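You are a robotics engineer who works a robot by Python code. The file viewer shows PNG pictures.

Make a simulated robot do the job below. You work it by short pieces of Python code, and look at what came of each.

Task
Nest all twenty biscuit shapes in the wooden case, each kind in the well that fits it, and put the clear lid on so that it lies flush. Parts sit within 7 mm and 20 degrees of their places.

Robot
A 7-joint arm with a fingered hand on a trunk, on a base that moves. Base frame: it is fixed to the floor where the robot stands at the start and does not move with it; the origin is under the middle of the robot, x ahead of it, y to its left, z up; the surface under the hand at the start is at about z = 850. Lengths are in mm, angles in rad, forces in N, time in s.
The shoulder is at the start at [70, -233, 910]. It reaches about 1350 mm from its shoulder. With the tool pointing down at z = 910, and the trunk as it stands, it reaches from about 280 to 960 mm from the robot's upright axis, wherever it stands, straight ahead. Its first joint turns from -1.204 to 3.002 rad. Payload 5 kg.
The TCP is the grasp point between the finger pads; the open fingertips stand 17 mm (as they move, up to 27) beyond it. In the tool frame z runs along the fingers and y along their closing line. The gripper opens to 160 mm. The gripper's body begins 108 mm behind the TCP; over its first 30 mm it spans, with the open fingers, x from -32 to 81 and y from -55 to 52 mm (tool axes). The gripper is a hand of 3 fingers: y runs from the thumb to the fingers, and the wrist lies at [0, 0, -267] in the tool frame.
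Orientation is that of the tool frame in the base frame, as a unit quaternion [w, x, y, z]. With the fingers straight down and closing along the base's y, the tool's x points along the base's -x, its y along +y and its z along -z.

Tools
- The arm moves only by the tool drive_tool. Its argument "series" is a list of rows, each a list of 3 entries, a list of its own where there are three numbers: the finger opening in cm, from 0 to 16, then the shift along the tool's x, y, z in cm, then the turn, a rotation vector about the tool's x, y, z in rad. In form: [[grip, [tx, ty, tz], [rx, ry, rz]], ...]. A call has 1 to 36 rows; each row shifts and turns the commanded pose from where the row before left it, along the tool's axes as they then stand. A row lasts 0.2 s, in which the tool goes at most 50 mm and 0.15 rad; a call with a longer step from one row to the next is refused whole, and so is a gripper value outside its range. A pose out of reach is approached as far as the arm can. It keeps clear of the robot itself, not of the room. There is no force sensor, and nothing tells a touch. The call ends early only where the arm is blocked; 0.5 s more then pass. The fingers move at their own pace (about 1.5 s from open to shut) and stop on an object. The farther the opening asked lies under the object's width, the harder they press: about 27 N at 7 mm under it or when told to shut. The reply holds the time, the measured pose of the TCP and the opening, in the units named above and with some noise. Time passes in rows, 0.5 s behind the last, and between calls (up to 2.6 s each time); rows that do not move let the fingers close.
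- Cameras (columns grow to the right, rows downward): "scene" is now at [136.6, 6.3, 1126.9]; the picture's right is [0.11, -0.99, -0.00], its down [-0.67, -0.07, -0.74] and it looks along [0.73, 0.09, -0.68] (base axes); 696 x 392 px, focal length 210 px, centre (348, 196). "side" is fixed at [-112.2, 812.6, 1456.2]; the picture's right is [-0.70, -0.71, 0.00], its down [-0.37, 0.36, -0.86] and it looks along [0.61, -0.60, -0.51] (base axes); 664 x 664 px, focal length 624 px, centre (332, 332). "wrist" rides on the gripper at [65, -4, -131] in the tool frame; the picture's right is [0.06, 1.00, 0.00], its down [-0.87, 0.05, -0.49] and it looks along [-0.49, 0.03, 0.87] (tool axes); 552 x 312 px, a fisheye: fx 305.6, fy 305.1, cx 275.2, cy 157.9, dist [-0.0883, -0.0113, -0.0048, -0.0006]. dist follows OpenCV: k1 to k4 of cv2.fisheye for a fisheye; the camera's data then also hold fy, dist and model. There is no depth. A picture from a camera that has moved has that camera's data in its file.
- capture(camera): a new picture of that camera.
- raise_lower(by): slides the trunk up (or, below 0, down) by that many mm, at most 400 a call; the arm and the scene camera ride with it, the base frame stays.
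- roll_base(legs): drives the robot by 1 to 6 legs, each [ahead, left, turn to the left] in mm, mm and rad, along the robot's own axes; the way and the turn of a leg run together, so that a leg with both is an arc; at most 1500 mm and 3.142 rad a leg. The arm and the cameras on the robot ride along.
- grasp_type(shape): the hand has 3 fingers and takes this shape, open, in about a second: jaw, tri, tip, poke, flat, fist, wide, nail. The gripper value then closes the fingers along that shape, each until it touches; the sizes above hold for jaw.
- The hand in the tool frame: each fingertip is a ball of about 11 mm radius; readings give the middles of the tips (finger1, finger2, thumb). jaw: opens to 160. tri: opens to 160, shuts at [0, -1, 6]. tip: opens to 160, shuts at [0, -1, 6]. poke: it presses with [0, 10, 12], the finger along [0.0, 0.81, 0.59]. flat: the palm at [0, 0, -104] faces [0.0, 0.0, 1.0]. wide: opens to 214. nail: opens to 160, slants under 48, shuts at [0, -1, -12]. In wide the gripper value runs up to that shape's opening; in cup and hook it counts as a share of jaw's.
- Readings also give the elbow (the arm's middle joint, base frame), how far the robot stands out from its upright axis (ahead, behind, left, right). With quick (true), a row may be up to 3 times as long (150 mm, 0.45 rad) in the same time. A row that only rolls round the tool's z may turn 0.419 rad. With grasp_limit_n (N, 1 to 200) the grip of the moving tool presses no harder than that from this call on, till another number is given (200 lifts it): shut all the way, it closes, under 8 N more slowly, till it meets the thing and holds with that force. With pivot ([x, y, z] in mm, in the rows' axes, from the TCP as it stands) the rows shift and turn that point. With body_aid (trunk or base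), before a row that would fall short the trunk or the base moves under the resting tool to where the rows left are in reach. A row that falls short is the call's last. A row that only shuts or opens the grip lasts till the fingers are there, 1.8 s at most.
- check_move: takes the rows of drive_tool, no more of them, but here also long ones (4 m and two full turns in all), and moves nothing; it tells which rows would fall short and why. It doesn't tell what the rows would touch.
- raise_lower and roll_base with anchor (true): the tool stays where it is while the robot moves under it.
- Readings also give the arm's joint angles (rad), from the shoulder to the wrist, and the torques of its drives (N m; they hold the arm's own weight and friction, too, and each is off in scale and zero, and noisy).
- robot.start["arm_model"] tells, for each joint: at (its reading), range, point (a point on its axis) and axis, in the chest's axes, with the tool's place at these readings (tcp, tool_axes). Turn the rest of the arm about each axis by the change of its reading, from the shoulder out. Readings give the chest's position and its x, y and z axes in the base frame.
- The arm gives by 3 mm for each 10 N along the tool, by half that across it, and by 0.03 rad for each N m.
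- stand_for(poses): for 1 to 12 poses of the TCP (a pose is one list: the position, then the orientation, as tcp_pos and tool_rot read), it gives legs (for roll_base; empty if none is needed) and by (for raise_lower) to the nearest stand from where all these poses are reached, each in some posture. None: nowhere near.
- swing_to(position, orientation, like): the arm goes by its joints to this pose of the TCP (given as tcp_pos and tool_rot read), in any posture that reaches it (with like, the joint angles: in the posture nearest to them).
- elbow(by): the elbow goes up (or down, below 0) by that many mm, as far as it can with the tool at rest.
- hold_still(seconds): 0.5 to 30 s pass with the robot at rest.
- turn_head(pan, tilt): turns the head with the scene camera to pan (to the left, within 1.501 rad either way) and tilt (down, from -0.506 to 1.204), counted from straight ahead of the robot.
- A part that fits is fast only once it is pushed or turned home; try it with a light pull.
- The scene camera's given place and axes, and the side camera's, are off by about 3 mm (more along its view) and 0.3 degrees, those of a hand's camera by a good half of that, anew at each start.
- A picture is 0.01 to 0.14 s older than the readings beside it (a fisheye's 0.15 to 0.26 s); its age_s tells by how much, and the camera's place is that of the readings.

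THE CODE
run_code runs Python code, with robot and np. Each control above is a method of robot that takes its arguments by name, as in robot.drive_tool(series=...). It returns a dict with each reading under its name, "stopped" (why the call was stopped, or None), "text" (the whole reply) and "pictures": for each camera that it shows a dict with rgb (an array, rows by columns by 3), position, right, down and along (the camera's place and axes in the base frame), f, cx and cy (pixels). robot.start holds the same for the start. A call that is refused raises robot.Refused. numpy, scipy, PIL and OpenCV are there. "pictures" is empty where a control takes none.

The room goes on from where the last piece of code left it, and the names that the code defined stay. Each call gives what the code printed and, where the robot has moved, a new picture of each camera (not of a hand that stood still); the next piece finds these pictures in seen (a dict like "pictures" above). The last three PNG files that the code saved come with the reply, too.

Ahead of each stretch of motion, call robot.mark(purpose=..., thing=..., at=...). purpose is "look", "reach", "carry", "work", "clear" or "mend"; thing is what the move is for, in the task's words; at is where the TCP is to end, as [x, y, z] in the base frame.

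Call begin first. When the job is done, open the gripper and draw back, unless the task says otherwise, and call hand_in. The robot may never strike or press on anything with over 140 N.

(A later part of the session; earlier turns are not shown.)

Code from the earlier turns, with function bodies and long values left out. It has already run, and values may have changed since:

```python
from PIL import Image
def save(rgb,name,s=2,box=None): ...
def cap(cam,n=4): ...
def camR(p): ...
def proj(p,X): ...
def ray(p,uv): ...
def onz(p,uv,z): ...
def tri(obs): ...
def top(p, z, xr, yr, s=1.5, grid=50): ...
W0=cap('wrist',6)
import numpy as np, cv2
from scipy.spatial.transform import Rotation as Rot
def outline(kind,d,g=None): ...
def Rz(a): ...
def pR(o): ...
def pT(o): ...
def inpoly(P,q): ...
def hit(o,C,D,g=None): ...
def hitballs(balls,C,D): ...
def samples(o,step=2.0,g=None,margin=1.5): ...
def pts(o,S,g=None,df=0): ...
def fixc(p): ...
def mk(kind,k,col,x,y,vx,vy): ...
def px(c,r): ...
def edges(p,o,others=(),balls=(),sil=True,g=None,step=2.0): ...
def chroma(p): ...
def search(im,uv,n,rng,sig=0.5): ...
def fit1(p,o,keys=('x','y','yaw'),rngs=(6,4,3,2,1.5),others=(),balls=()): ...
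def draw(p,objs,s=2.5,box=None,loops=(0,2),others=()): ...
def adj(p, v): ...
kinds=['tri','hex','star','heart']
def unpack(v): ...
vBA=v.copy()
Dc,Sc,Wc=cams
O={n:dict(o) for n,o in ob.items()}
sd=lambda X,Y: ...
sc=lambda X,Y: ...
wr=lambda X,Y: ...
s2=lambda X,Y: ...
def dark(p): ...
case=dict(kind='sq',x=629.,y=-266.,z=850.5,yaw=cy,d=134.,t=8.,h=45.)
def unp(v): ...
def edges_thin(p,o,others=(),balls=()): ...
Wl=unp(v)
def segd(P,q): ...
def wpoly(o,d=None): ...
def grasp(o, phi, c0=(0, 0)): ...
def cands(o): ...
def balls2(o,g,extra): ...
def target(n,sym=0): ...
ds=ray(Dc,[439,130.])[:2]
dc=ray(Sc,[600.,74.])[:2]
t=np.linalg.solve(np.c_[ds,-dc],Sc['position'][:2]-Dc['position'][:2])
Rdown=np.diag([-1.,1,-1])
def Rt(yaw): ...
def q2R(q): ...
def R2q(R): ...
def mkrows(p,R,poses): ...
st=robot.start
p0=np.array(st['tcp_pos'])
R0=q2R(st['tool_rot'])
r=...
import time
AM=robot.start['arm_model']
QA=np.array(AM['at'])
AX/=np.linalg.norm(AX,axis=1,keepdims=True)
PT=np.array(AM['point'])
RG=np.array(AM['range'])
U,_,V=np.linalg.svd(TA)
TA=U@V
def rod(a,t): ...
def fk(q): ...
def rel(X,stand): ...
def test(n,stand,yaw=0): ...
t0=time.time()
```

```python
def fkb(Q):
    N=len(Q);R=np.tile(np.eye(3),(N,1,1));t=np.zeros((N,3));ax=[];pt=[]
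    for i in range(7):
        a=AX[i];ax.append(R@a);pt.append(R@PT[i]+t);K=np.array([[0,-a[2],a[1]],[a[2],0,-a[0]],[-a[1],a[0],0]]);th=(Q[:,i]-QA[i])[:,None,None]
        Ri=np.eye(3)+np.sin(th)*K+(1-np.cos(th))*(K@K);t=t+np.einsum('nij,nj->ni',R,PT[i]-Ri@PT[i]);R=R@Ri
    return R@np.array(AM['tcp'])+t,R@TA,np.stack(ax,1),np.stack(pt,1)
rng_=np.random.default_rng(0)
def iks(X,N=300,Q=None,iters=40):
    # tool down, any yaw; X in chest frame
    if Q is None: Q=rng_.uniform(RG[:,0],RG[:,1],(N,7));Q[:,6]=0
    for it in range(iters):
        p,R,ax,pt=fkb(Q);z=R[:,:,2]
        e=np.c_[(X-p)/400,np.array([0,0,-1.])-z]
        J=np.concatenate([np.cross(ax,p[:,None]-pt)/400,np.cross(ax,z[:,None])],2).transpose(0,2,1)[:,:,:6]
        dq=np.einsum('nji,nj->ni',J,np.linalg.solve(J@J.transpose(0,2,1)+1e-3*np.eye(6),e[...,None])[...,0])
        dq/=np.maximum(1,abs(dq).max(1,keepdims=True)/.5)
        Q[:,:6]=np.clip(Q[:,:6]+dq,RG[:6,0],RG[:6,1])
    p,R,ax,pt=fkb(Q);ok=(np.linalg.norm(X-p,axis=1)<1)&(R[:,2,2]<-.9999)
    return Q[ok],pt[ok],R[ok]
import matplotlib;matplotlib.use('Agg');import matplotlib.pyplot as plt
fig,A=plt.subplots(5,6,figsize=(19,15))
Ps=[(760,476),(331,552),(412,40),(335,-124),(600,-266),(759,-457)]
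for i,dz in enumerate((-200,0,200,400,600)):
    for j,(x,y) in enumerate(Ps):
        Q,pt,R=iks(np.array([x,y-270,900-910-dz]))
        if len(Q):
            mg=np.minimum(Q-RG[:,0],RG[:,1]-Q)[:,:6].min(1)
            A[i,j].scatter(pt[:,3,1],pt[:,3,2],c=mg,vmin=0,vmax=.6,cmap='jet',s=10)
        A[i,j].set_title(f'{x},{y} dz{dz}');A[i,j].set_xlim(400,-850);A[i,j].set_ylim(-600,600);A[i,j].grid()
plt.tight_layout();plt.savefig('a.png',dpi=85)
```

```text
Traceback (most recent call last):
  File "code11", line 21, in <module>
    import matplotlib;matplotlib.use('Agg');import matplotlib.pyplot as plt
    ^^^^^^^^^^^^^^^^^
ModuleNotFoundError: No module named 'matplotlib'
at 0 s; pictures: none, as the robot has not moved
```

```python
def posmap(Ps,dzs,dy=270,dx=0,name='a.png'):
    rowsI=[]
    for dz in dzs:
        ro=[]
        for x,y in Ps:
            Q,pt,R=iks(np.array([x-dx,y-dy,900-910-dz]));im=np.full((300,312,3),255,np.uint8)
            f=lambda y,z:(int((400-y)/4),int((600-z)/4))
            cv2.line(im,f(0,-600),f(0,600),(200,200,200));cv2.line(im,f(400,850-910-dz),f(-850,850-910-dz),(200,150,100));cv2.circle(im,f(-231,0),4,(0,0,0),-1);cv2.rectangle(im,(0,0),(311,299),(0,0,0))
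            if len(Q):
                mg=np.minimum(Q-RG[:,0],RG[:,1]-Q)[:,:6].min(1)
                for m,e,q in zip(mg,pt[:,3],Q):
                    c=(255,0,0) if m<.1 else (255,170,0) if m<.3 else (0,170,0)
                    cv2.circle(im,f(e[1],e[2]),2 if q[5]>0 else 5,c,-1 if q[5]>0 else 1)
            cv2.putText(im,f'{x},{y} dz{dz}',(5,290),0,.5,(0,0,0));ro.append(im)
        rowsI.append(np.hstack(ro))
    Image.fromarray(np.vstack(rowsI)).save(name)
Ps=[(760,476),(331,552),(412,40),(335,-124),(600,-266),(759,-457)]
posmap(Ps,(-200,0,200,400,600))
```

```text
at 0 s; pictures: a.png
```

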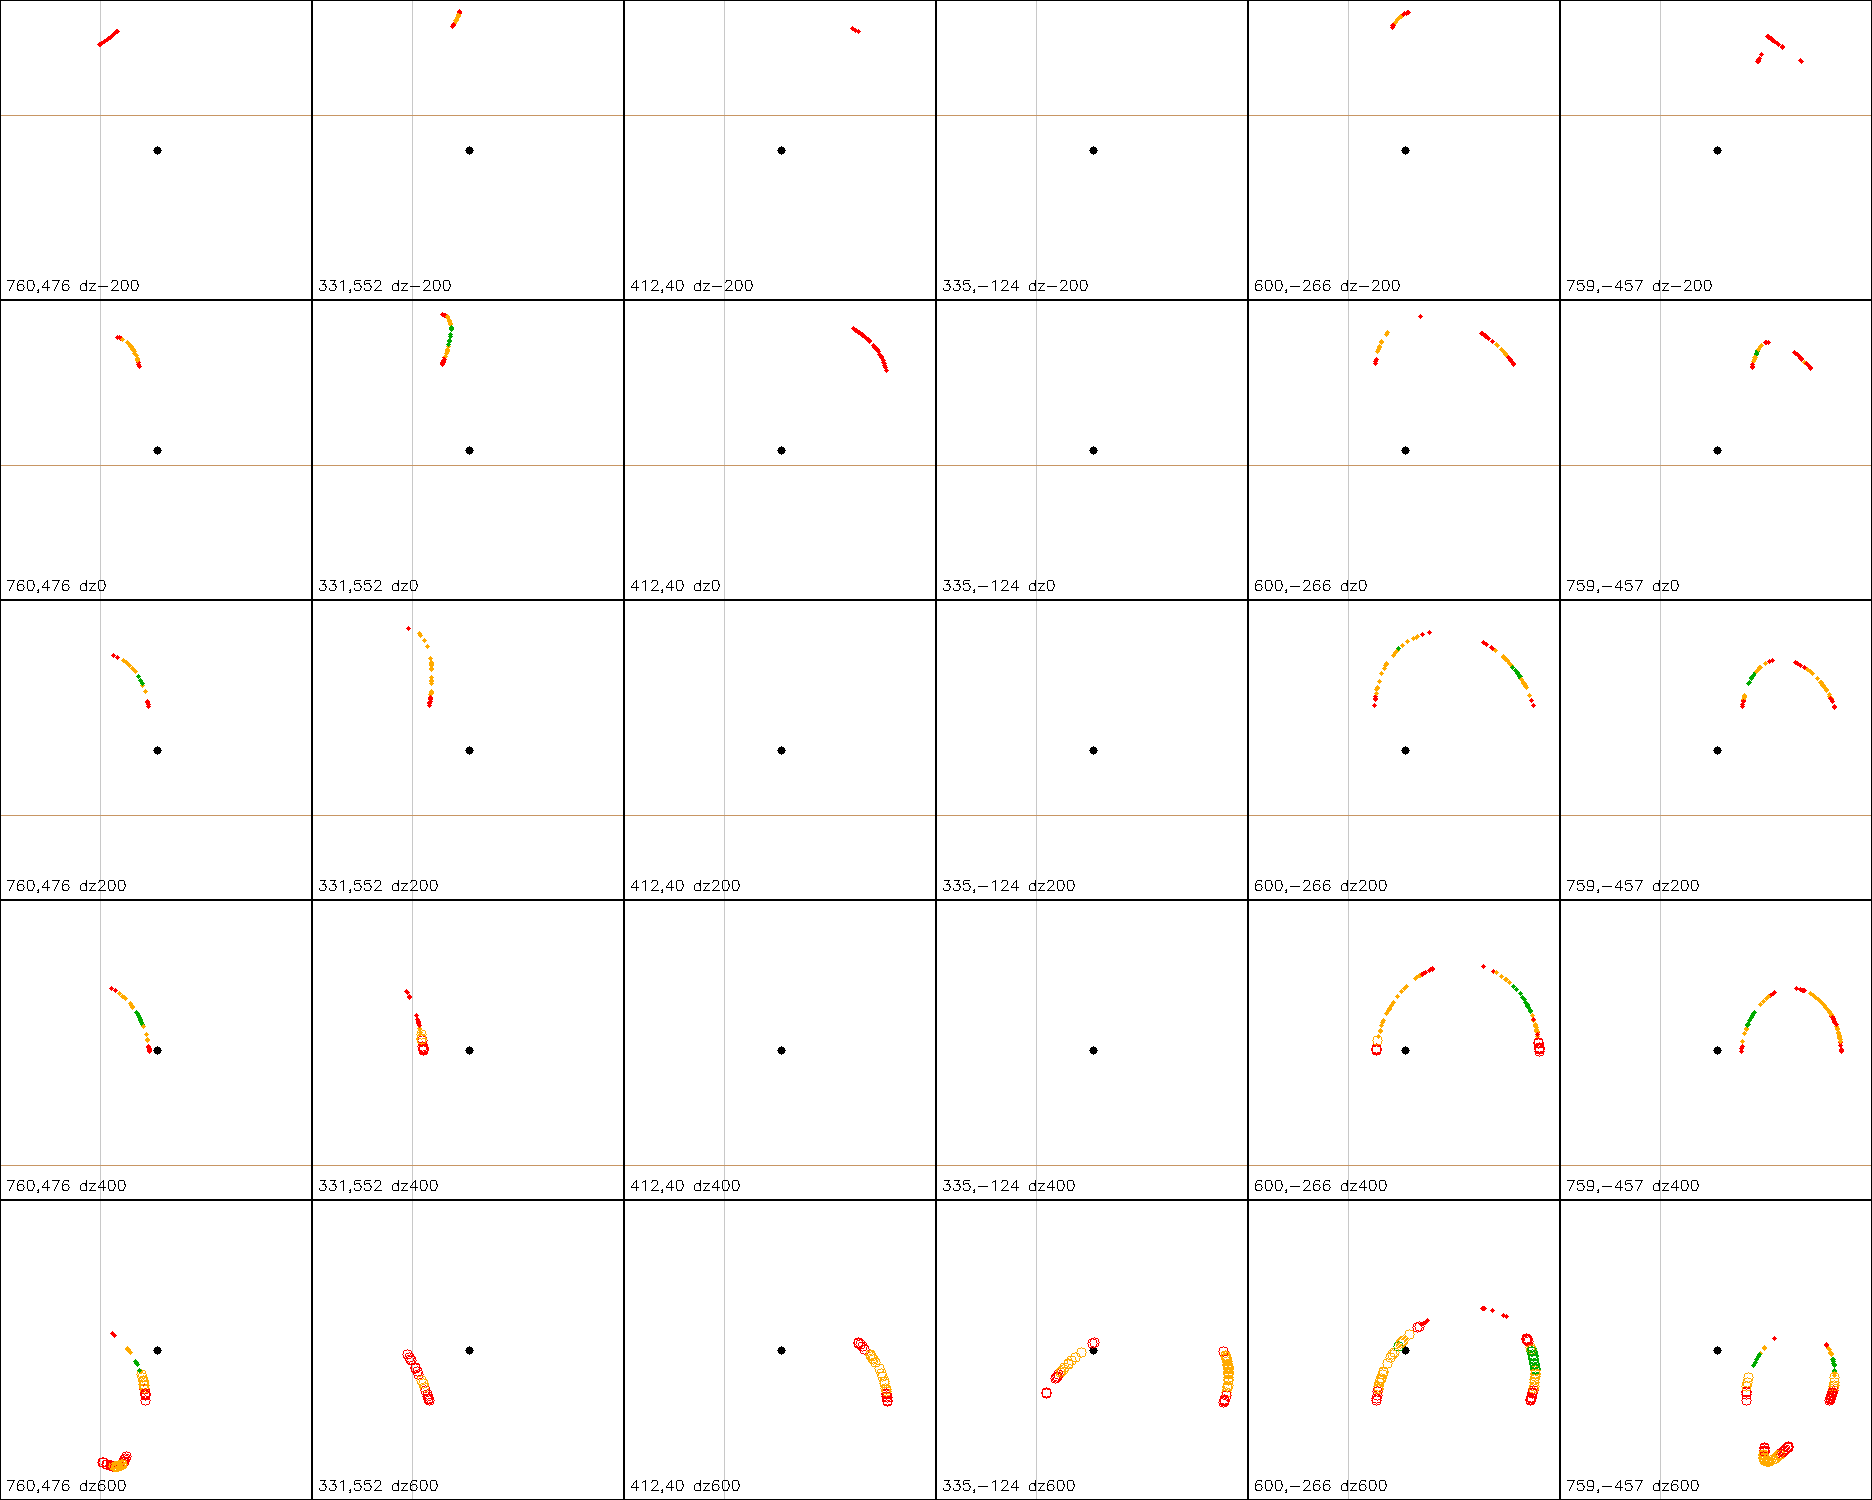

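```python
def bestm(X):
    Q,pt,R=iks(X,N=80,iters=30)
    if not len(Q): return -1
    # right-elbow branch, elbow not hanging down
    v=X[:2]-[67,-231];e=pt[:,3,:2]-[67,-231];k=(v[0]*e[:,1]-v[1]*e[:,0]<0)&(pt[:,3,2]>-330)
    if not k.any(): return -1
    return np.minimum(Q-RG[:,0],RG[:,1]-Q)[k,:6].min(1).max()
tp=['star2','tri2','hex1','heart1','heart4','tri3','hex3','heart0']
for stand in [(0,250,0,450),(0,250,0,520),(0,250,0,600),(-50,250,0,450),(-50,250,0,520),(-50,250,0,600),(-80,200,0.3,550)]:
    print(stand,[ (round(bestm(rel([O[n]['x'],O[n]['y'],875],stand)-[3,-2,910]),2),round(bestm(rel([O[n]['x'],O[n]['y'],960],stand)-[3,-2,910]),2)) for n in tp])
def tour(stand,ns,z=880):
    ps=[[629,-200,1000]]+[[O[n]['x'],O[n]['y'],z] if n in O else [600,-266,z] for n in ns]
    return robot.check_move(series=mkrows(p0,R0,[(100,rel(X,stand),Rt(-stand[2])) for X in ps]))['text'].split('\n')[0]
for stand in [(0,250,0,600),(-40,260,0,560),(0,320,0,560),(-80,200,0.3,550)]:
    print(stand)
    for ns in (['star2','c','tri2','c'],['star1','c','heart3','c'],['tri3','c','heart0','c','heart1','c','hex3']):
        print('   ',ns,tour(stand,ns)[:200])
```

```text
(0, 250, 0, 450) [(np.float64(0.31), np.float64(0.27)), (np.float64(0.08), np.float64(0.08)), (np.float64(0.15), np.float64(0.08)), (np.float64(0.0), -1), (-1, -1), (-1, -1), (np.float64(0.12), np.float64(0.04)), (np.float64(0.31), np.float64(0.24))]
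(0, 250, 0, 520) [(np.float64(0.28), np.float64(0.28)), (np.float64(0.09), np.float64(0.08)), (np.float64(0.24), np.float64(0.14)), (np.float64(0.09), -1), (np.float64(0.09), -1), (np.float64(0.02), -1), (np.float64(0.2), np.float64(0.1)), (np.float64(0.23), np.float64(0.29))]
(0, 250, 0, 600) [(np.float64(0.28), np.float64(0.3)), (np.float64(0.06), np.float64(0.09)), (np.float64(0.33), np.float64(0.23)), (np.float64(0.22), np.float64(0.09)), (np.float64(0.22), np.float64(0.08)), (np.float64(0.16), np.float64(0.01)), (np.float64(0.32), np.float64(0.2)), (np.float64(0.45), np.float64(0.4))]
(-50, 250, 0, 450) [(np.float64(0.26), np.float64(0.28)), (np.float64(0.12), np.float64(0.14)), (np.float64(0.22), np.float64(0.15)), (np.float64(0.08), np.float64(0.0)), (np.float64(0.09), np.float64(0.01)), (np.float64(0.0), -1), (np.float64(0.19), np.float64(0.11)), (np.float64(0.29), np.float64(0.23))]
(-50, 250, 0, 520) [(np.float64(0.27), np.float64(0.28)), (np.float64(0.13), np.float64(0.13)), (np.float64(0.3), np.float64(0.21)), (np.float64(0.17), np.float64(0.06)), (np.float64(0.18), np.float64(0.08)), (np.float64(0.1), -1), (np.float64(0.27), np.float64(0.18)), (np.float64(0.37), np.float64(0.31))]
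(-50, 250, 0, 600) [(np.float64(0.24), np.float64(0.25)), (np.float64(0.14), np.float64(0.13)), (np.float64(0.3), np.float64(0.29)), (np.float64(0.28), np.float64(0.16)), (np.float64(0.3), np.float64(0.17)), (np.float64(0.22), np.float64(0.09)), (np.float64(0.38), np.float64(0.27)), (np.float64(0.46), np.float64(0.34))]
(-80, 200, 0.3, 550) [(np.float64(0.19), np.float64(0.39)), (np.float64(0.31), np.float64(0.2)), (np.float64(0.3), np.float64(0.22)), (np.float64(0.18), np.float64(0.06)), (np.float64(0.17), np.float64(0.05)), (np.float64(0.08), -1), (np.float64(0.23), np.float64(0.13)), (np.float64(0.34), np.float64(0.3))]
(0, 250, 0, 600)
    ['star2', 'c', 'tri2', 'c'] every row is in reach
Traceback (most recent call last):
  File "code13", line 18, in <module>
    print('   ',ns,tour(stand,ns)[:200])
                   ~~~~^^^^^^^^^^
  File "code13", line 14, in tour
    return robot.check_move(series=mkrows(p0,R0,[(100,rel(X,stand),Rt(-stand[2])) for X in ps]))['text'].split('\n')[0]
           ~~~~~~~~~~~~~~~~^^^^^^^^^^^^^^^^^^^^^^^^^^^^^^^^^^^^^^^^^^^^^^^^^^^^^^^^^^^^^^^^^^^^^
Refused: row 5 goes too far
at 0 s; pictures: scene, wrist, side
```

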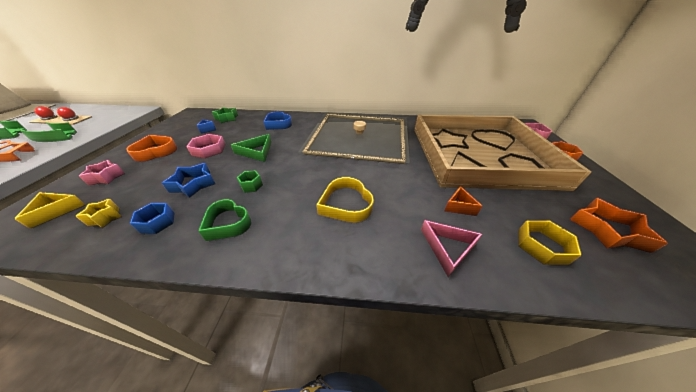

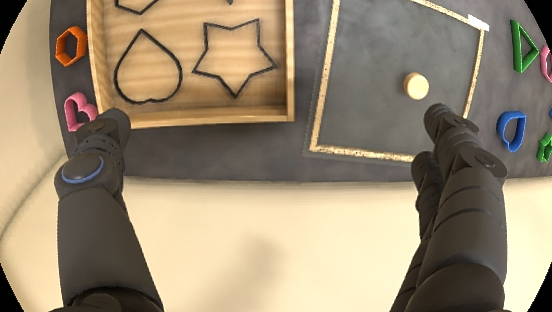

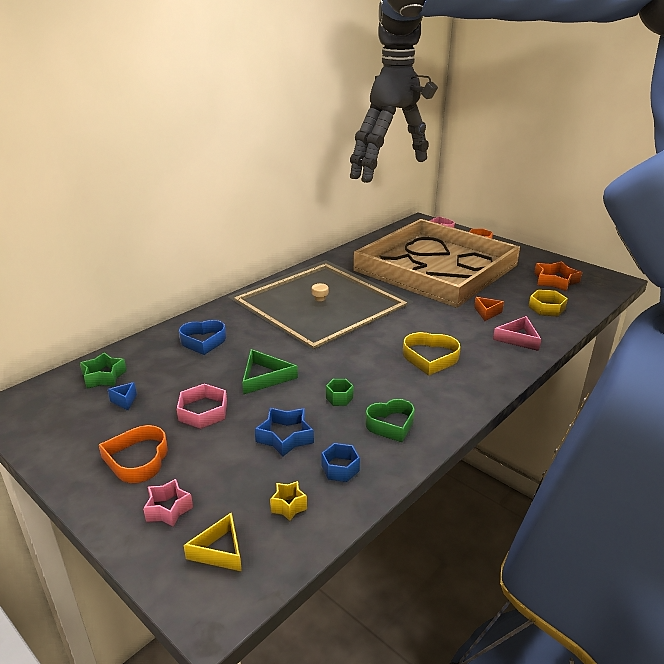

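```python
for stand in [(-50,260,0,600),(-50,300,0,610)]:
    print(stand)
    for ns in (['star2','c','heart0'],['star1','c','tri3'],['tri2','c','hex3'],['heart3','c','heart1'],['hex2','c','hex1','c'],['star0','c','heart4']):
        print('   ',ns,tour(stand,ns,z=930)[:200]); print('   ',ns,tour(stand,ns,z=872)[:200])
```

```text
(-50, 260, 0, 600)
    ['star2', 'c', 'heart0'] every row is in reach
    ['star2', 'c', 'heart0'] every row is in reach
    ['star1', 'c', 'tri3'] every row is in reach
    ['star1', 'c', 'tri3'] every row is in reach
    ['tri2', 'c', 'hex3'] every row is in reach
    ['tri2', 'c', 'hex3'] every row is in reach
    ['heart3', 'c', 'heart1'] every row is in reach
    ['heart3', 'c', 'heart1'] every row is in reach
    ['hex2', 'c', 'hex1', 'c'] every row is in reach
    ['hex2', 'c', 'hex1', 'c'] every row is in reach
    ['star0', 'c', 'heart4'] every row is in reach
    ['star0', 'c', 'heart4'] every row is in reach
(-50, 300, 0, 610)
    ['star2', 'c', 'heart0'] every row is in reach
    ['star2', 'c', 'heart0'] every row is in reach
    ['star1', 'c', 'tri3'] every row is in reach
    ['star1', 'c', 'tri3'] every row is in reach
    ['tri2', 'c', 'hex3'] every row is in reach
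    ['tri2', 'c', 'hex3'] every row is in reach
    ['heart3', 'c', 'heart1'] every row is in reach
    ['heart3', 'c', 'heart1'] every row is in reach
    ['hex2', 'c', 'hex1', 'c'] every row is in reach
    ['hex2', 'c', 'hex1', 'c'] every row is in reach
    ['star0', 'c', 'heart4'] every row is in reach
    ['star0', 'c', 'heart4'] every row is in reach
at 0 s; pictures: scene, wrist, side
```

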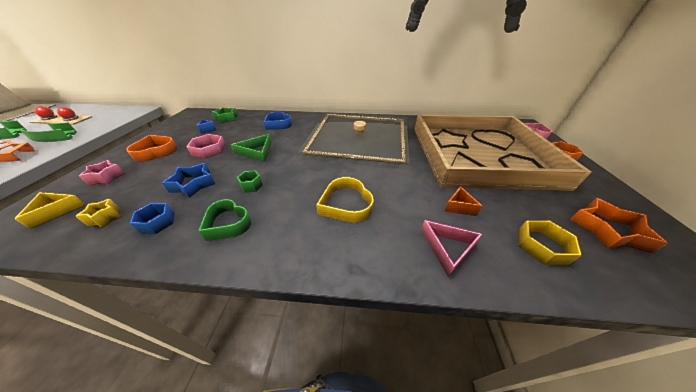

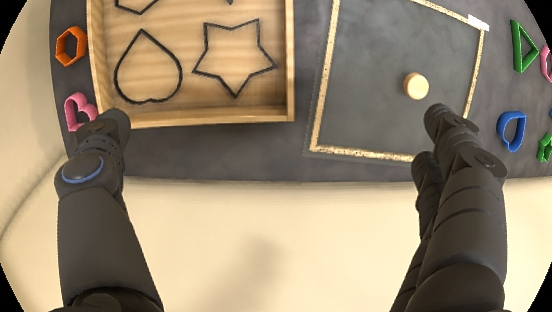

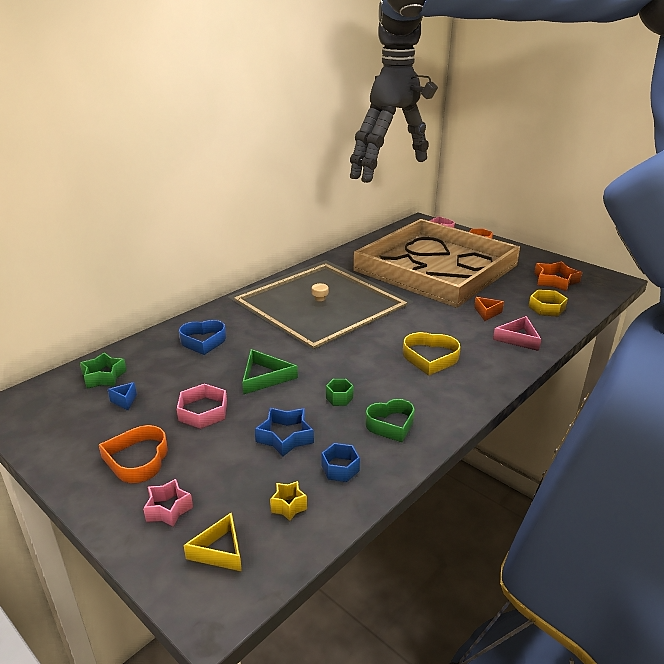

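```python
def brief(r):
    print({k:r.get(k) for k in('stopped','clock','tcp_pos','tool_rot','finger_gap','fingertips','joint angles','robot x, y, heading','chest position')})
robot.mark(purpose='reach',thing='smallest hexagon biscuit shape (green)',at=[441,238,875])
r=robot.raise_lower(by=400,anchor=True);brief(r)
if not r['stopped']:
    r=robot.raise_lower(by=200,anchor=True);brief(r)
if not r['stopped']:
    r=robot.roll_base(legs=[[-50,270,0]]);brief(r)
print(r['text'])
LAST=r
```

```text
{'stopped': None, 'clock': 6.4, 'tcp_pos': [679.7, -146.1, 1102.4], 'tool_rot': [-0.001, 0.0, 1.0, 0.001], 'finger_gap': 159.8, 'fingertips': [[14.7, 90.4, 6.7], [-14.5, 90.1, 7.6], [-0.1, -92.1, 5.1]], 'joint angles': [2.307, 0.515, -2.238, 2.042, -1.061, 0.443, 1.428], 'robot x, y, heading': [0.8, 0.9, 0.001], 'chest position': [5.6, -4.4, 1308.4]}
{'stopped': None, 'clock': 10.0, 'tcp_pos': [679.0, -145.3, 1102.4], 'tool_rot': [-0.001, 0.0, 1.0, 0.001], 'finger_gap': 159.8, 'fingertips': [[14.7, 90.4, 6.7], [-14.5, 90.1, 7.6], [-0.1, -92.1, 5.1]], 'joint angles': [2.032, 0.473, -2.33, 2.025, -0.925, 0.148, 1.442], 'robot x, y, heading': [0.8, 0.9, 0.001], 'chest position': [7.3, -6.1, 1507.4]}
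{'stopped': None, 'clock': 12.5, 'tcp_pos': [629.4, 125.1, 1103.4], 'tool_rot': [-0.001, 0.0, 1.0, 0.001], 'finger_gap': 159.9, 'fingertips': [[15.0, 89.8, 6.2], [-15.0, 89.7, 4.9], [-0.1, -92.1, 5.1]], 'joint angles': [2.033, 0.475, -2.33, 2.025, -0.925, 0.148, 1.442], 'robot x, y, heading': [-46.3, 272.5, 0.002], 'chest position': [-42.3, 266.4, 1508.0]}
clock: 12.5
tcp_pos: [629.4, 125.1, 1103.4]
tool_rot: [-0.001, 0.0, 1.0, 0.001]
finger_gap: 159.9
shape: jaw
fingertips: [[15.0, 89.8, 6.2], [-15.0, 89.7, 4.9], [-0.1, -92.1, 5.1]]
joint angles: [2.033, 0.475, -2.33, 2.025, -0.925, 0.148, 1.442]
joint torques: [45.67, -3.26, 16.13, -6.85, -0.18, -0.07, 0.16]
elbow: [486.3, -193.5, 1713.4]
trunk travel left (down, up): [-899.0, 41.0]
robot x, y, heading: [-46.3, 272.5, 0.002]
stands out: [727.0, 280.0, 280.0, 566.0]
chest position: [-42.3, 266.4, 1508.0]
chest axes: [[1.0, -0.0005, -0.0045], [0.0005, 1.0, 0.0027], [0.0045, -0.0027, 1.0]]
head pan, tilt: [0.113, 0.738]
at 13 s; pictures: scene, wrist, side
```

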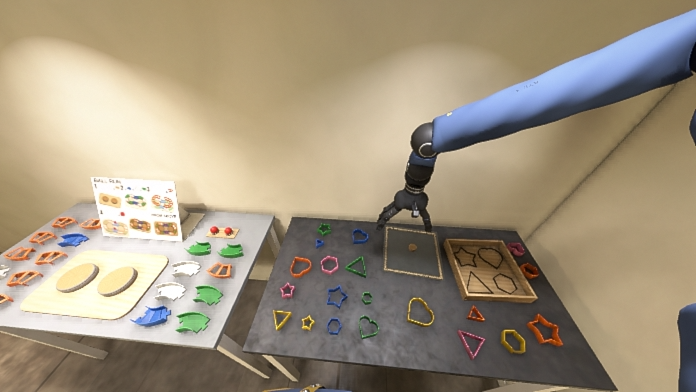

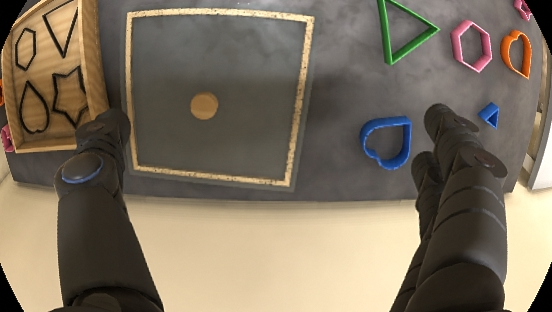

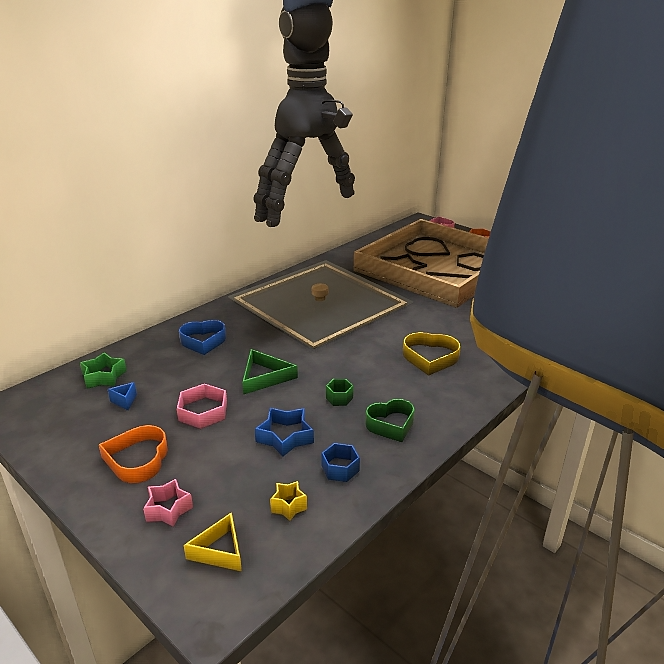

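```python
def wrap(a): return (a+np.pi)%(2*np.pi)-np.pi
def yawof(R): return np.arctan2(-R[0,1],R[1,1])
CMD=dict(p=np.array(LAST['tcp_pos'],float),R=Rt(0.),yaw=0.,g=160.)
def prof(n,ramp=4):
    if n<=0: return np.array([1.])
    i=np.arange(n)+.5;r=min(ramp,n/2);v=np.minimum(1,np.minimum(i,n-i)/r);v=v*v*(3-2*v)*.5+v*.5
    return np.cumsum(v)/v.sum()
def nrows(D,A,vmax=44,wmax=.14):
    for n in range(3,60):
        s=np.diff(np.r_[0,prof(n)]).max()
        if D*s<=vmax and abs(A)*s<=wmax and n>=np.sqrt(D/4.): return n
def sm(n):
    t=np.arange(1,n+1)/n;return t*t*(3-2*t)
def arc(p1,yaw1,g1,ztrav,nup=4,lead=2,ndown=4,tail=2,gat=None,R1=None):
    p=CMD['p'];p1=np.array(p1,float);A=yaw1-CMD['yaw']
    nh=nrows(np.linalg.norm(p1[:2]-p[:2]),A);N=lead+nh+tail
    h=np.r_[np.zeros(lead),prof(nh),np.ones(tail)]
    nup=min(nup,N);ndown=min(ndown,N)
    z=p[2]+(ztrav-p[2])*np.r_[sm(nup),np.ones(N-nup)]+(p1[2]-ztrav)*np.r_[np.zeros(N-ndown),sm(ndown)]
    gat=lead if gat is None else gat
    T0=Rot.from_matrix(CMD['R']@Rt(CMD['yaw']).T).as_rotvec();T1=np.zeros(3) if R1 is None else Rot.from_matrix(R1@Rt(yaw1).T).as_rotvec()
    return [(CMD['g'] if i<gat else g1,np.r_[p[:2]+(p1[:2]-p[:2])*h[i],z[i]],Rot.from_rotvec(T0+(T1-T0)*h[i]).as_matrix()@Rt(CMD['yaw']+A*h[i])) for i in range(N)]
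def line(p1,R1,n,g=None,f=None):
    p=CMD['p'];rv=Rot.from_matrix(R1@CMD['R'].T).as_rotvec()
    return [(CMD['g'] if g is None else g,p+(np.array(p1)-p)*s,Rot.from_rotvec(rv*s).as_matrix()@CMD['R']) for s in (sm(n) if f is None else f)]
LOG=[]
def go(poses,check=True,**kw):
    global LAST
    for i in range(0,len(poses),36):
        ps=poses[i:i+36];rows=mkrows(CMD['p'],CMD['R'],ps)
        if check:
            t=robot.check_move(series=rows)['text']
            if not t.startswith('every row'): raise Exception(t)
        r=robot.drive_tool(series=rows,**kw);LAST=r
        y=CMD['yaw']
        for g,p,R in ps: y+=wrap(yawof(R)-y)
        CMD.update(p=np.array(ps[-1][1]),R=ps[-1][2],yaw=y,g=ps[-1][0])
        e=np.array(r['tcp_pos'])-CMD['p'];er=Rot.from_matrix(q2R(r['tool_rot'])@CMD['R'].T).as_rotvec()
        LOG.append((dict(CMD),{k:v for k,v in r.items() if k not in('pictures','text')}))
        print(f"t={r['clock']} rows={len(rows)} cmd={CMD['p'].round(1)} yaw={np.degrees(y):.1f} err={e.round(1)} {np.degrees(er).round(2)} gap={r['finger_gap']} tips={r['fingertips']} q={r['joint angles']} stop={r['stopped']}")
        if r['stopped']: raise Exception(r['text'])
    return r
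VIEWS=[]
def look(n=3,tag=''):
    robot.capture(camera='wrist')
    p=cap('wrist',n);p['tips']=np.array(LAST['fingertips']);p['cmd']=dict(CMD);p['last']={k:v for k,v in LAST.items() if k not in('pictures','text')};p['tag']=tag;chroma(p);VIEWS.append(p);return p
W0['tips']=np.array(st['fingertips']);W0['last']={k:v for k,v in st.items() if k not in('pictures','text')}
W1=look(3,'stand')
def pickpose(n,g,o=None):
    o=o or O[n];c=Rz(o['yaw'])[:2,:2]@g['c']+[o['x'],o['y']];return c,wrap(o['yaw']+g['phi']-np.pi/2)
n='hex0';g=cands(O[n])[1][1];c,yw=pickpose(n,g);print(c,np.degrees(yw),g['gap'])
go(arc([c[0],c[1],925],yw,g['gap']+18,1103.4,lead=0,tail=1,ndown=9),grasp_limit_n=10)
W2=look(3,'above hex0')
print(W2['position'],LAST['pictures'].keys())
Image.fromarray(draw(W2,list(O.values()),3)).save('a.png')
Image.fromarray(draw(W1,list(O.values())+list(Wl.values())+[case],3)).save('b.png')
```

```text
[441.32000775 238.05953526] -14.269922003804274 36.242906572763964
Traceback (most recent call last):
  File "code16", line 53, in <module>
    go(arc([c[0],c[1],925],yw,g['gap']+18,1103.4,lead=0,tail=1,ndown=9),grasp_limit_n=10)
    ~~^^^^^^^^^^^^^^^^^^^^^^^^^^^^^^^^^^^^^^^^^^^^^^^^^^^^^^^^^^^^^^^^^^^^^^^^^^^^^^^^^^^
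  File "code16", line 35, in go
    r=robot.drive_tool(series=rows,**kw);LAST=r
Refused: row 5 steps farther than a row can; nothing moved
at 13 s; pictures: scene, wrist, side
```

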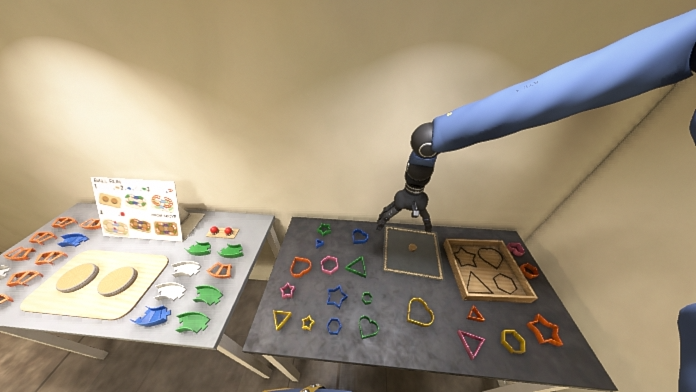

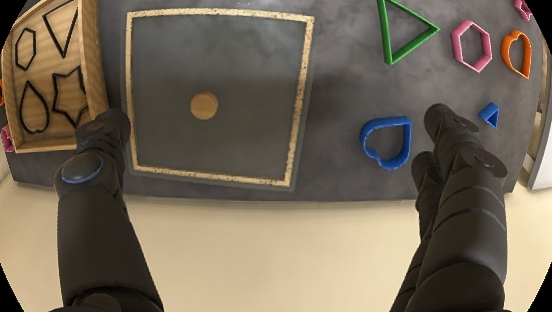

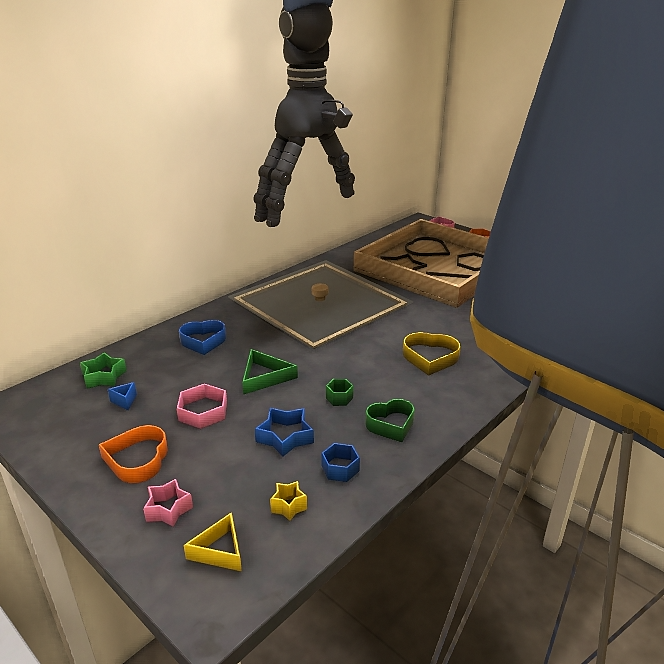

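```python
def arc(p1,yaw1,g1,ztrav,nup=4,lead=2,ndown=4,tail=2,gat=None,R1=None):
    p=CMD['p'];p1=np.array(p1,float);A=yaw1-CMD['yaw']
    nh=nrows(np.linalg.norm(p1[:2]-p[:2]),A)
    gat=lead if gat is None else gat
    T0=Rot.from_matrix(CMD['R']@Rt(CMD['yaw']).T).as_rotvec();T1=np.zeros(3) if R1 is None else Rot.from_matrix(R1@Rt(yaw1).T).as_rotvec()
    while True:
        N=lead+nh+tail;h=np.r_[np.zeros(lead),prof(nh),np.ones(tail)];nu=min(nup,N);nd=min(ndown,N)
        z=p[2]+(ztrav-p[2])*np.r_[sm(nu),np.ones(N-nu)]+(p1[2]-ztrav)*np.r_[np.zeros(N-nd),sm(nd)]
        out=[(CMD['g'] if i<gat else g1,np.r_[p[:2]+(p1[:2]-p[:2])*h[i],z[i]],Rot.from_rotvec(T0+(T1-T0)*h[i]).as_matrix()@Rt(CMD['yaw']+A*h[i])) for i in range(N)]
        if np.linalg.norm(np.diff([p]+[o[1] for o in out],axis=0),axis=1).max()<49 or nh>50: return out
        nh+=1
go(arc([c[0],c[1],925],yw,g['gap']+18,1103.4,lead=0,tail=1,ndown=10),grasp_limit_n=10)
W2=look(3,'above hex0')
print(W2['position'],LAST['pictures'].keys())
Image.fromarray(draw(W2,list(O.values()),3)).save('a.png')
Image.fromarray(draw(W1,list(O.values())+list(Wl.values())+[case],3)).save('b.png')
```

```text
t=15.6 rows=11 cmd=[441.3 238.1 925. ] yaw=-14.3 err=[-1.6  1.2  1.8] [0.04 0.34 0.13] gap=54.6 tips=[[14.3, 37.5, 6.7], [-15.7, 37.0, 6.2], [0.2, -38.4, 5.4]] q=[1.628, 0.286, -2.225, 2.176, -0.997, -0.297, 2.026] stop=None
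[ 376.7  251.  1058.5] dict_keys([])
at 16 s; pictures: scene, wrist, side, a.png, b.png
```

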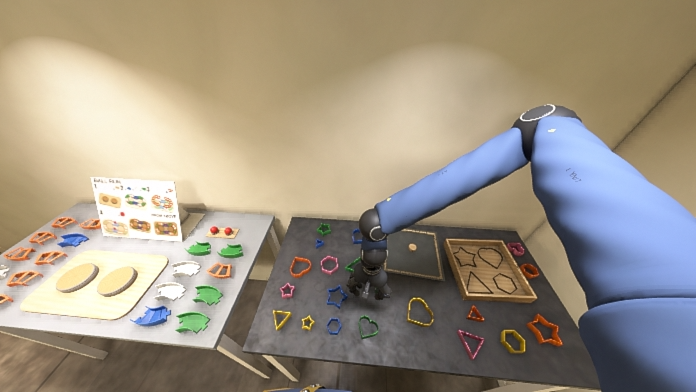

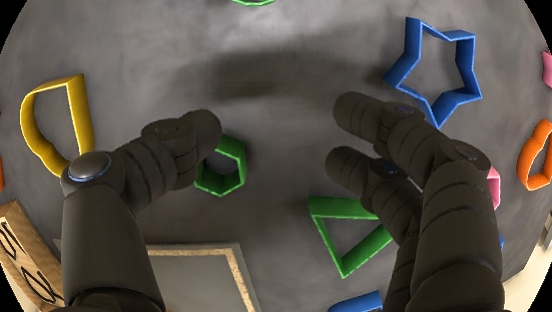

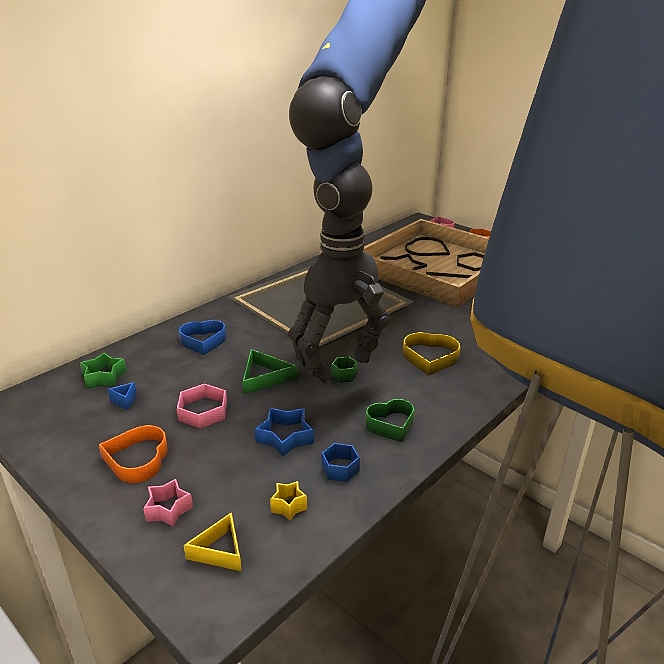

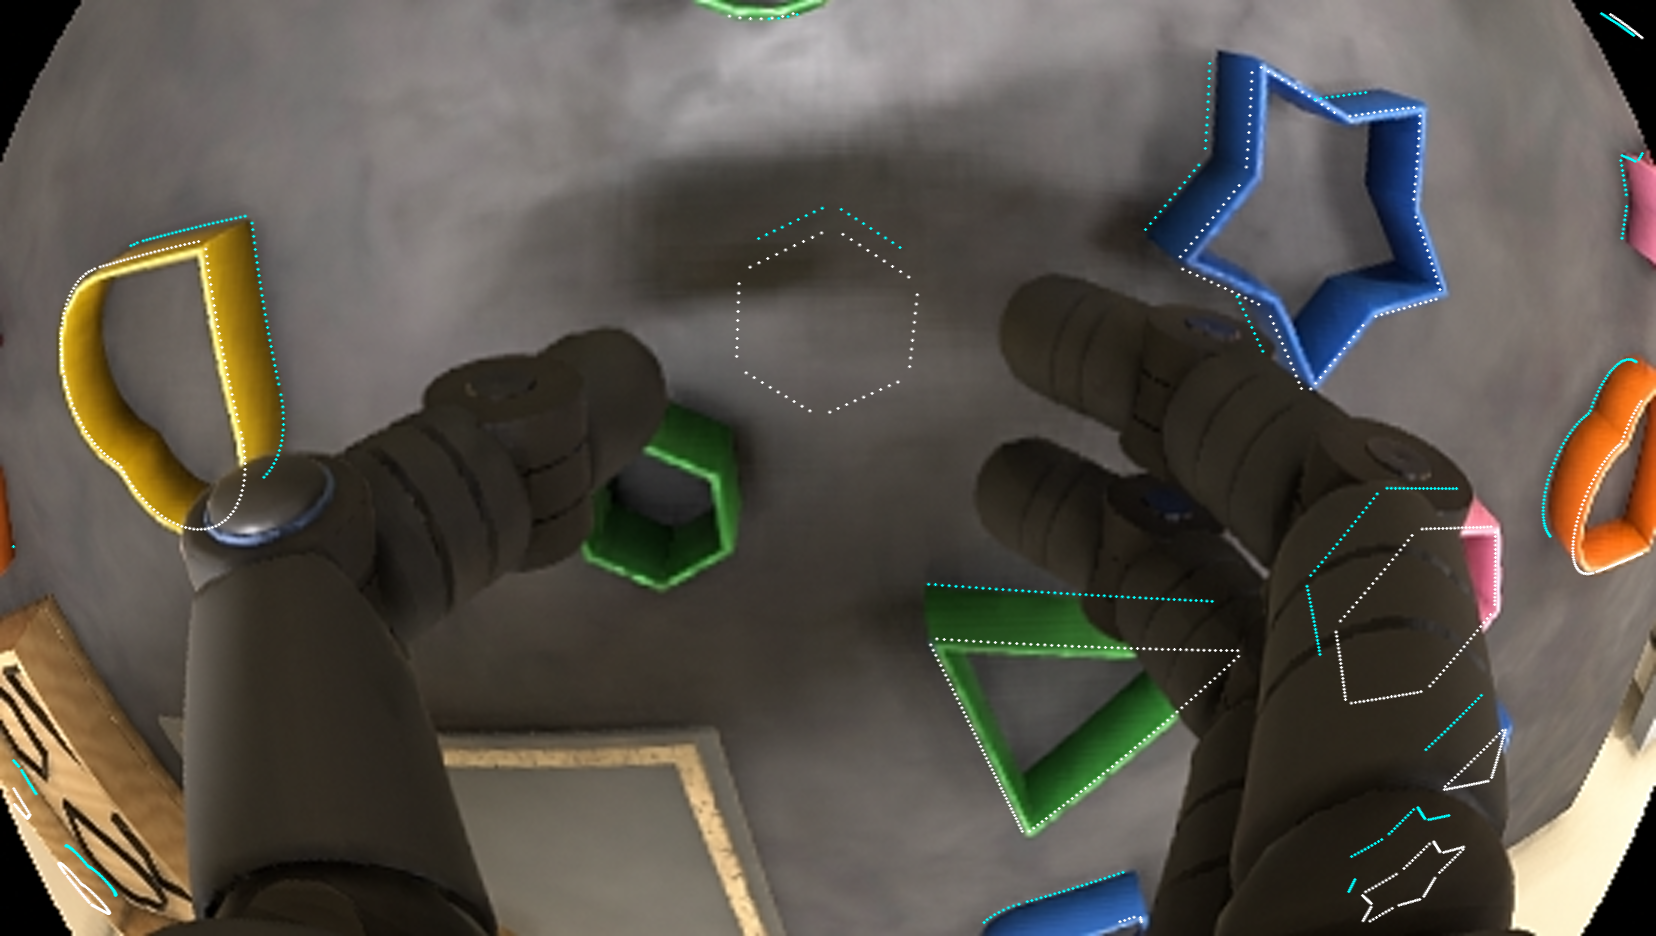

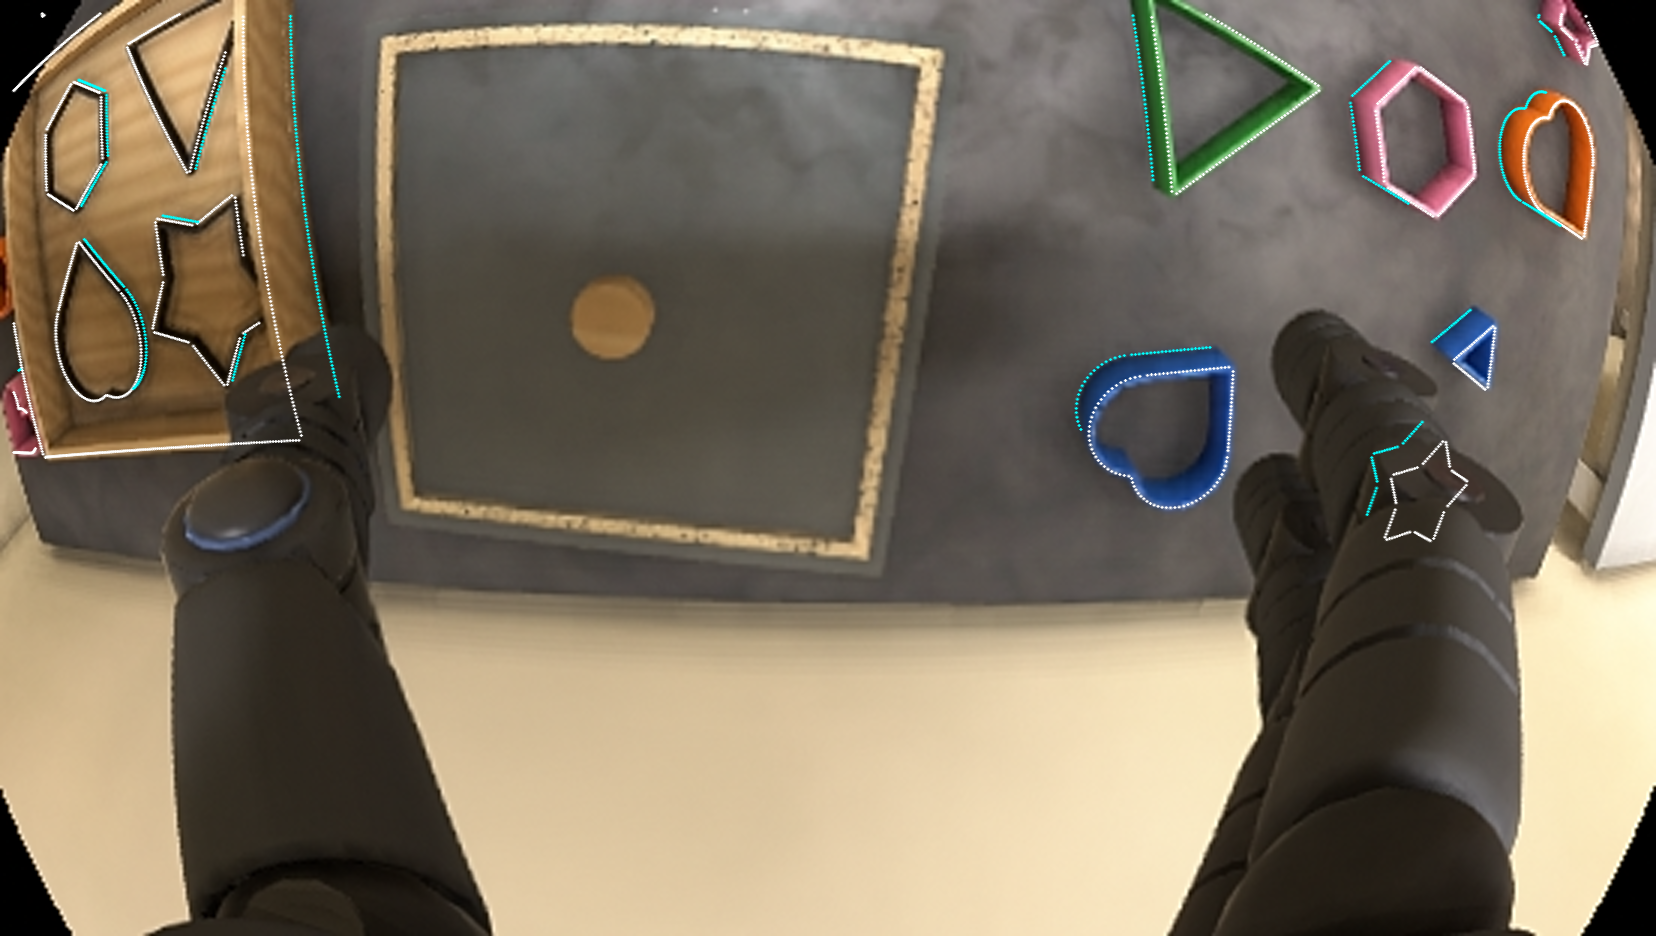

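```python
def sidecam(n=3):
    p=adj(fixc(cap('side',n)),vBA[:6]);chroma(p);return p
D1=sidecam()
o={**O['hex0']};X=onz(W2,[219.,172.],875);print(X);o['x'],o['y']=X[:2]
best=None
for dy in np.radians([0,20,40]):
    a,e=fit1(D1,{**o,'yaw':o['yaw']+dy},rngs=(4,3,2,1.5,1.5));print(np.round([a['x'],a['y'],np.degrees(a['yaw'])],1),e)
    if best is None or e[1]<best[1][1]: best=(a,e)
O['hex0']=best[0]
for m in ['star2','tri0','heart2','heart3','hex4','star1','star3','tri2','star0','hex1','heart1','heart4']:
    a,e=fit1(D1,O[m],rngs=(2,1.5));print(m,np.round([a['x']-O[m]['x'],a['y']-O[m]['y'],np.degrees(a['yaw']-O[m]['yaw'])],1),e)
im=draw(D1,[O['hex0']],7,(250,230,450,440))
R=q2R(LAST['tool_rot'])
for t in LAST['fingertips']:
    u=proj(D1,LAST['tcp_pos']+R@t);cv2.circle(im,tuple((((u-[250,230])+.5)*7).astype(int).tolist()),int(7*11*624/930),(255,0,0),1)
Image.fromarray(im).save('a.png')
im=draw(W2,[O['hex0']],3)
for t in LAST['fingertips']:
    X=LAST['tcp_pos']+R@t;u=proj(W2,X);cv2.circle(im,tuple(((u+.5)*3).astype(int).tolist()),int(3*11*305/np.linalg.norm(X-W2['position'])),(255,0,0),1)
Image.fromarray(im).save('b.png');print(LAST['text'])
```

```text
[481.4517634  190.32971715 875.        ]
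[480.9 187.2  -9.8] (54, 0.18)
[480.9 187.2  -9.8] (54, 0.18)
[480.8 187.2  49.6] (54, 0.22)
star2 [ 0.2  0.1 -0.1] (113, 0.18)
tri0 [-0.1  0.1  0.1] (57, 0.04)
heart2 [-0.2 -0.   0.1] (168, 0.15)
heart3 [ 0.1  0.  -0. ] (250, 0.16)
hex4 [0.  0.1 0.2] (194, 0.22)
star1 [-0.1  0.3  0.1] (120, 0.38)
star3 [-0.1 -0.1 -0. ] (175, 0.18)
tri2 [-0.   0.1  0.1] (160, 0.24)
star0 [ 0.2 -0.1  0.3] (76, 0.26)
hex1 [ 0.2 -0.3 -0.5] (112, 0.21)
heart1 [ 0.6 -0.3 -0.1] (173, 0.2)
heart4 [ 0.5 -0.3 -0.3] (250, 0.16)
clock: 15.6
tcp_pos: [439.7, 239.3, 926.8]
tool_rot: [-0.003, 0.123, 0.992, 0.0]
finger_gap: 54.6
shape: jaw
fingertips: [[14.3, 37.5, 6.7], [-15.7, 37.0, 6.2], [0.2, -38.4, 5.4]]
joint angles: [1.628, 0.286, -2.225, 2.176, -0.997, -0.297, 2.026]
joint torques: [43.98, -0.27, 14.96, 1.82, -0.32, -0.07, 0.23]
elbow: [566.6, -90.5, 1519.1]
joints allow a turn about the tool's z of: [1.047, -5.061]
trunk travel left (down, up): [-899.0, 41.0]
robot x, y, heading: [-46.3, 272.2, 0.002]
stands out: [708.0, 280.0, 280.0, 460.0]
chest position: [-42.3, 266.4, 1508.3]
chest axes: [[1.0, -0.0007, -0.0045], [0.0007, 1.0, 0.0025], [0.0045, -0.0025, 1.0]]
head pan, tilt: [0.113, 0.738]
at 16 s; pictures: a.png, b.png
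```

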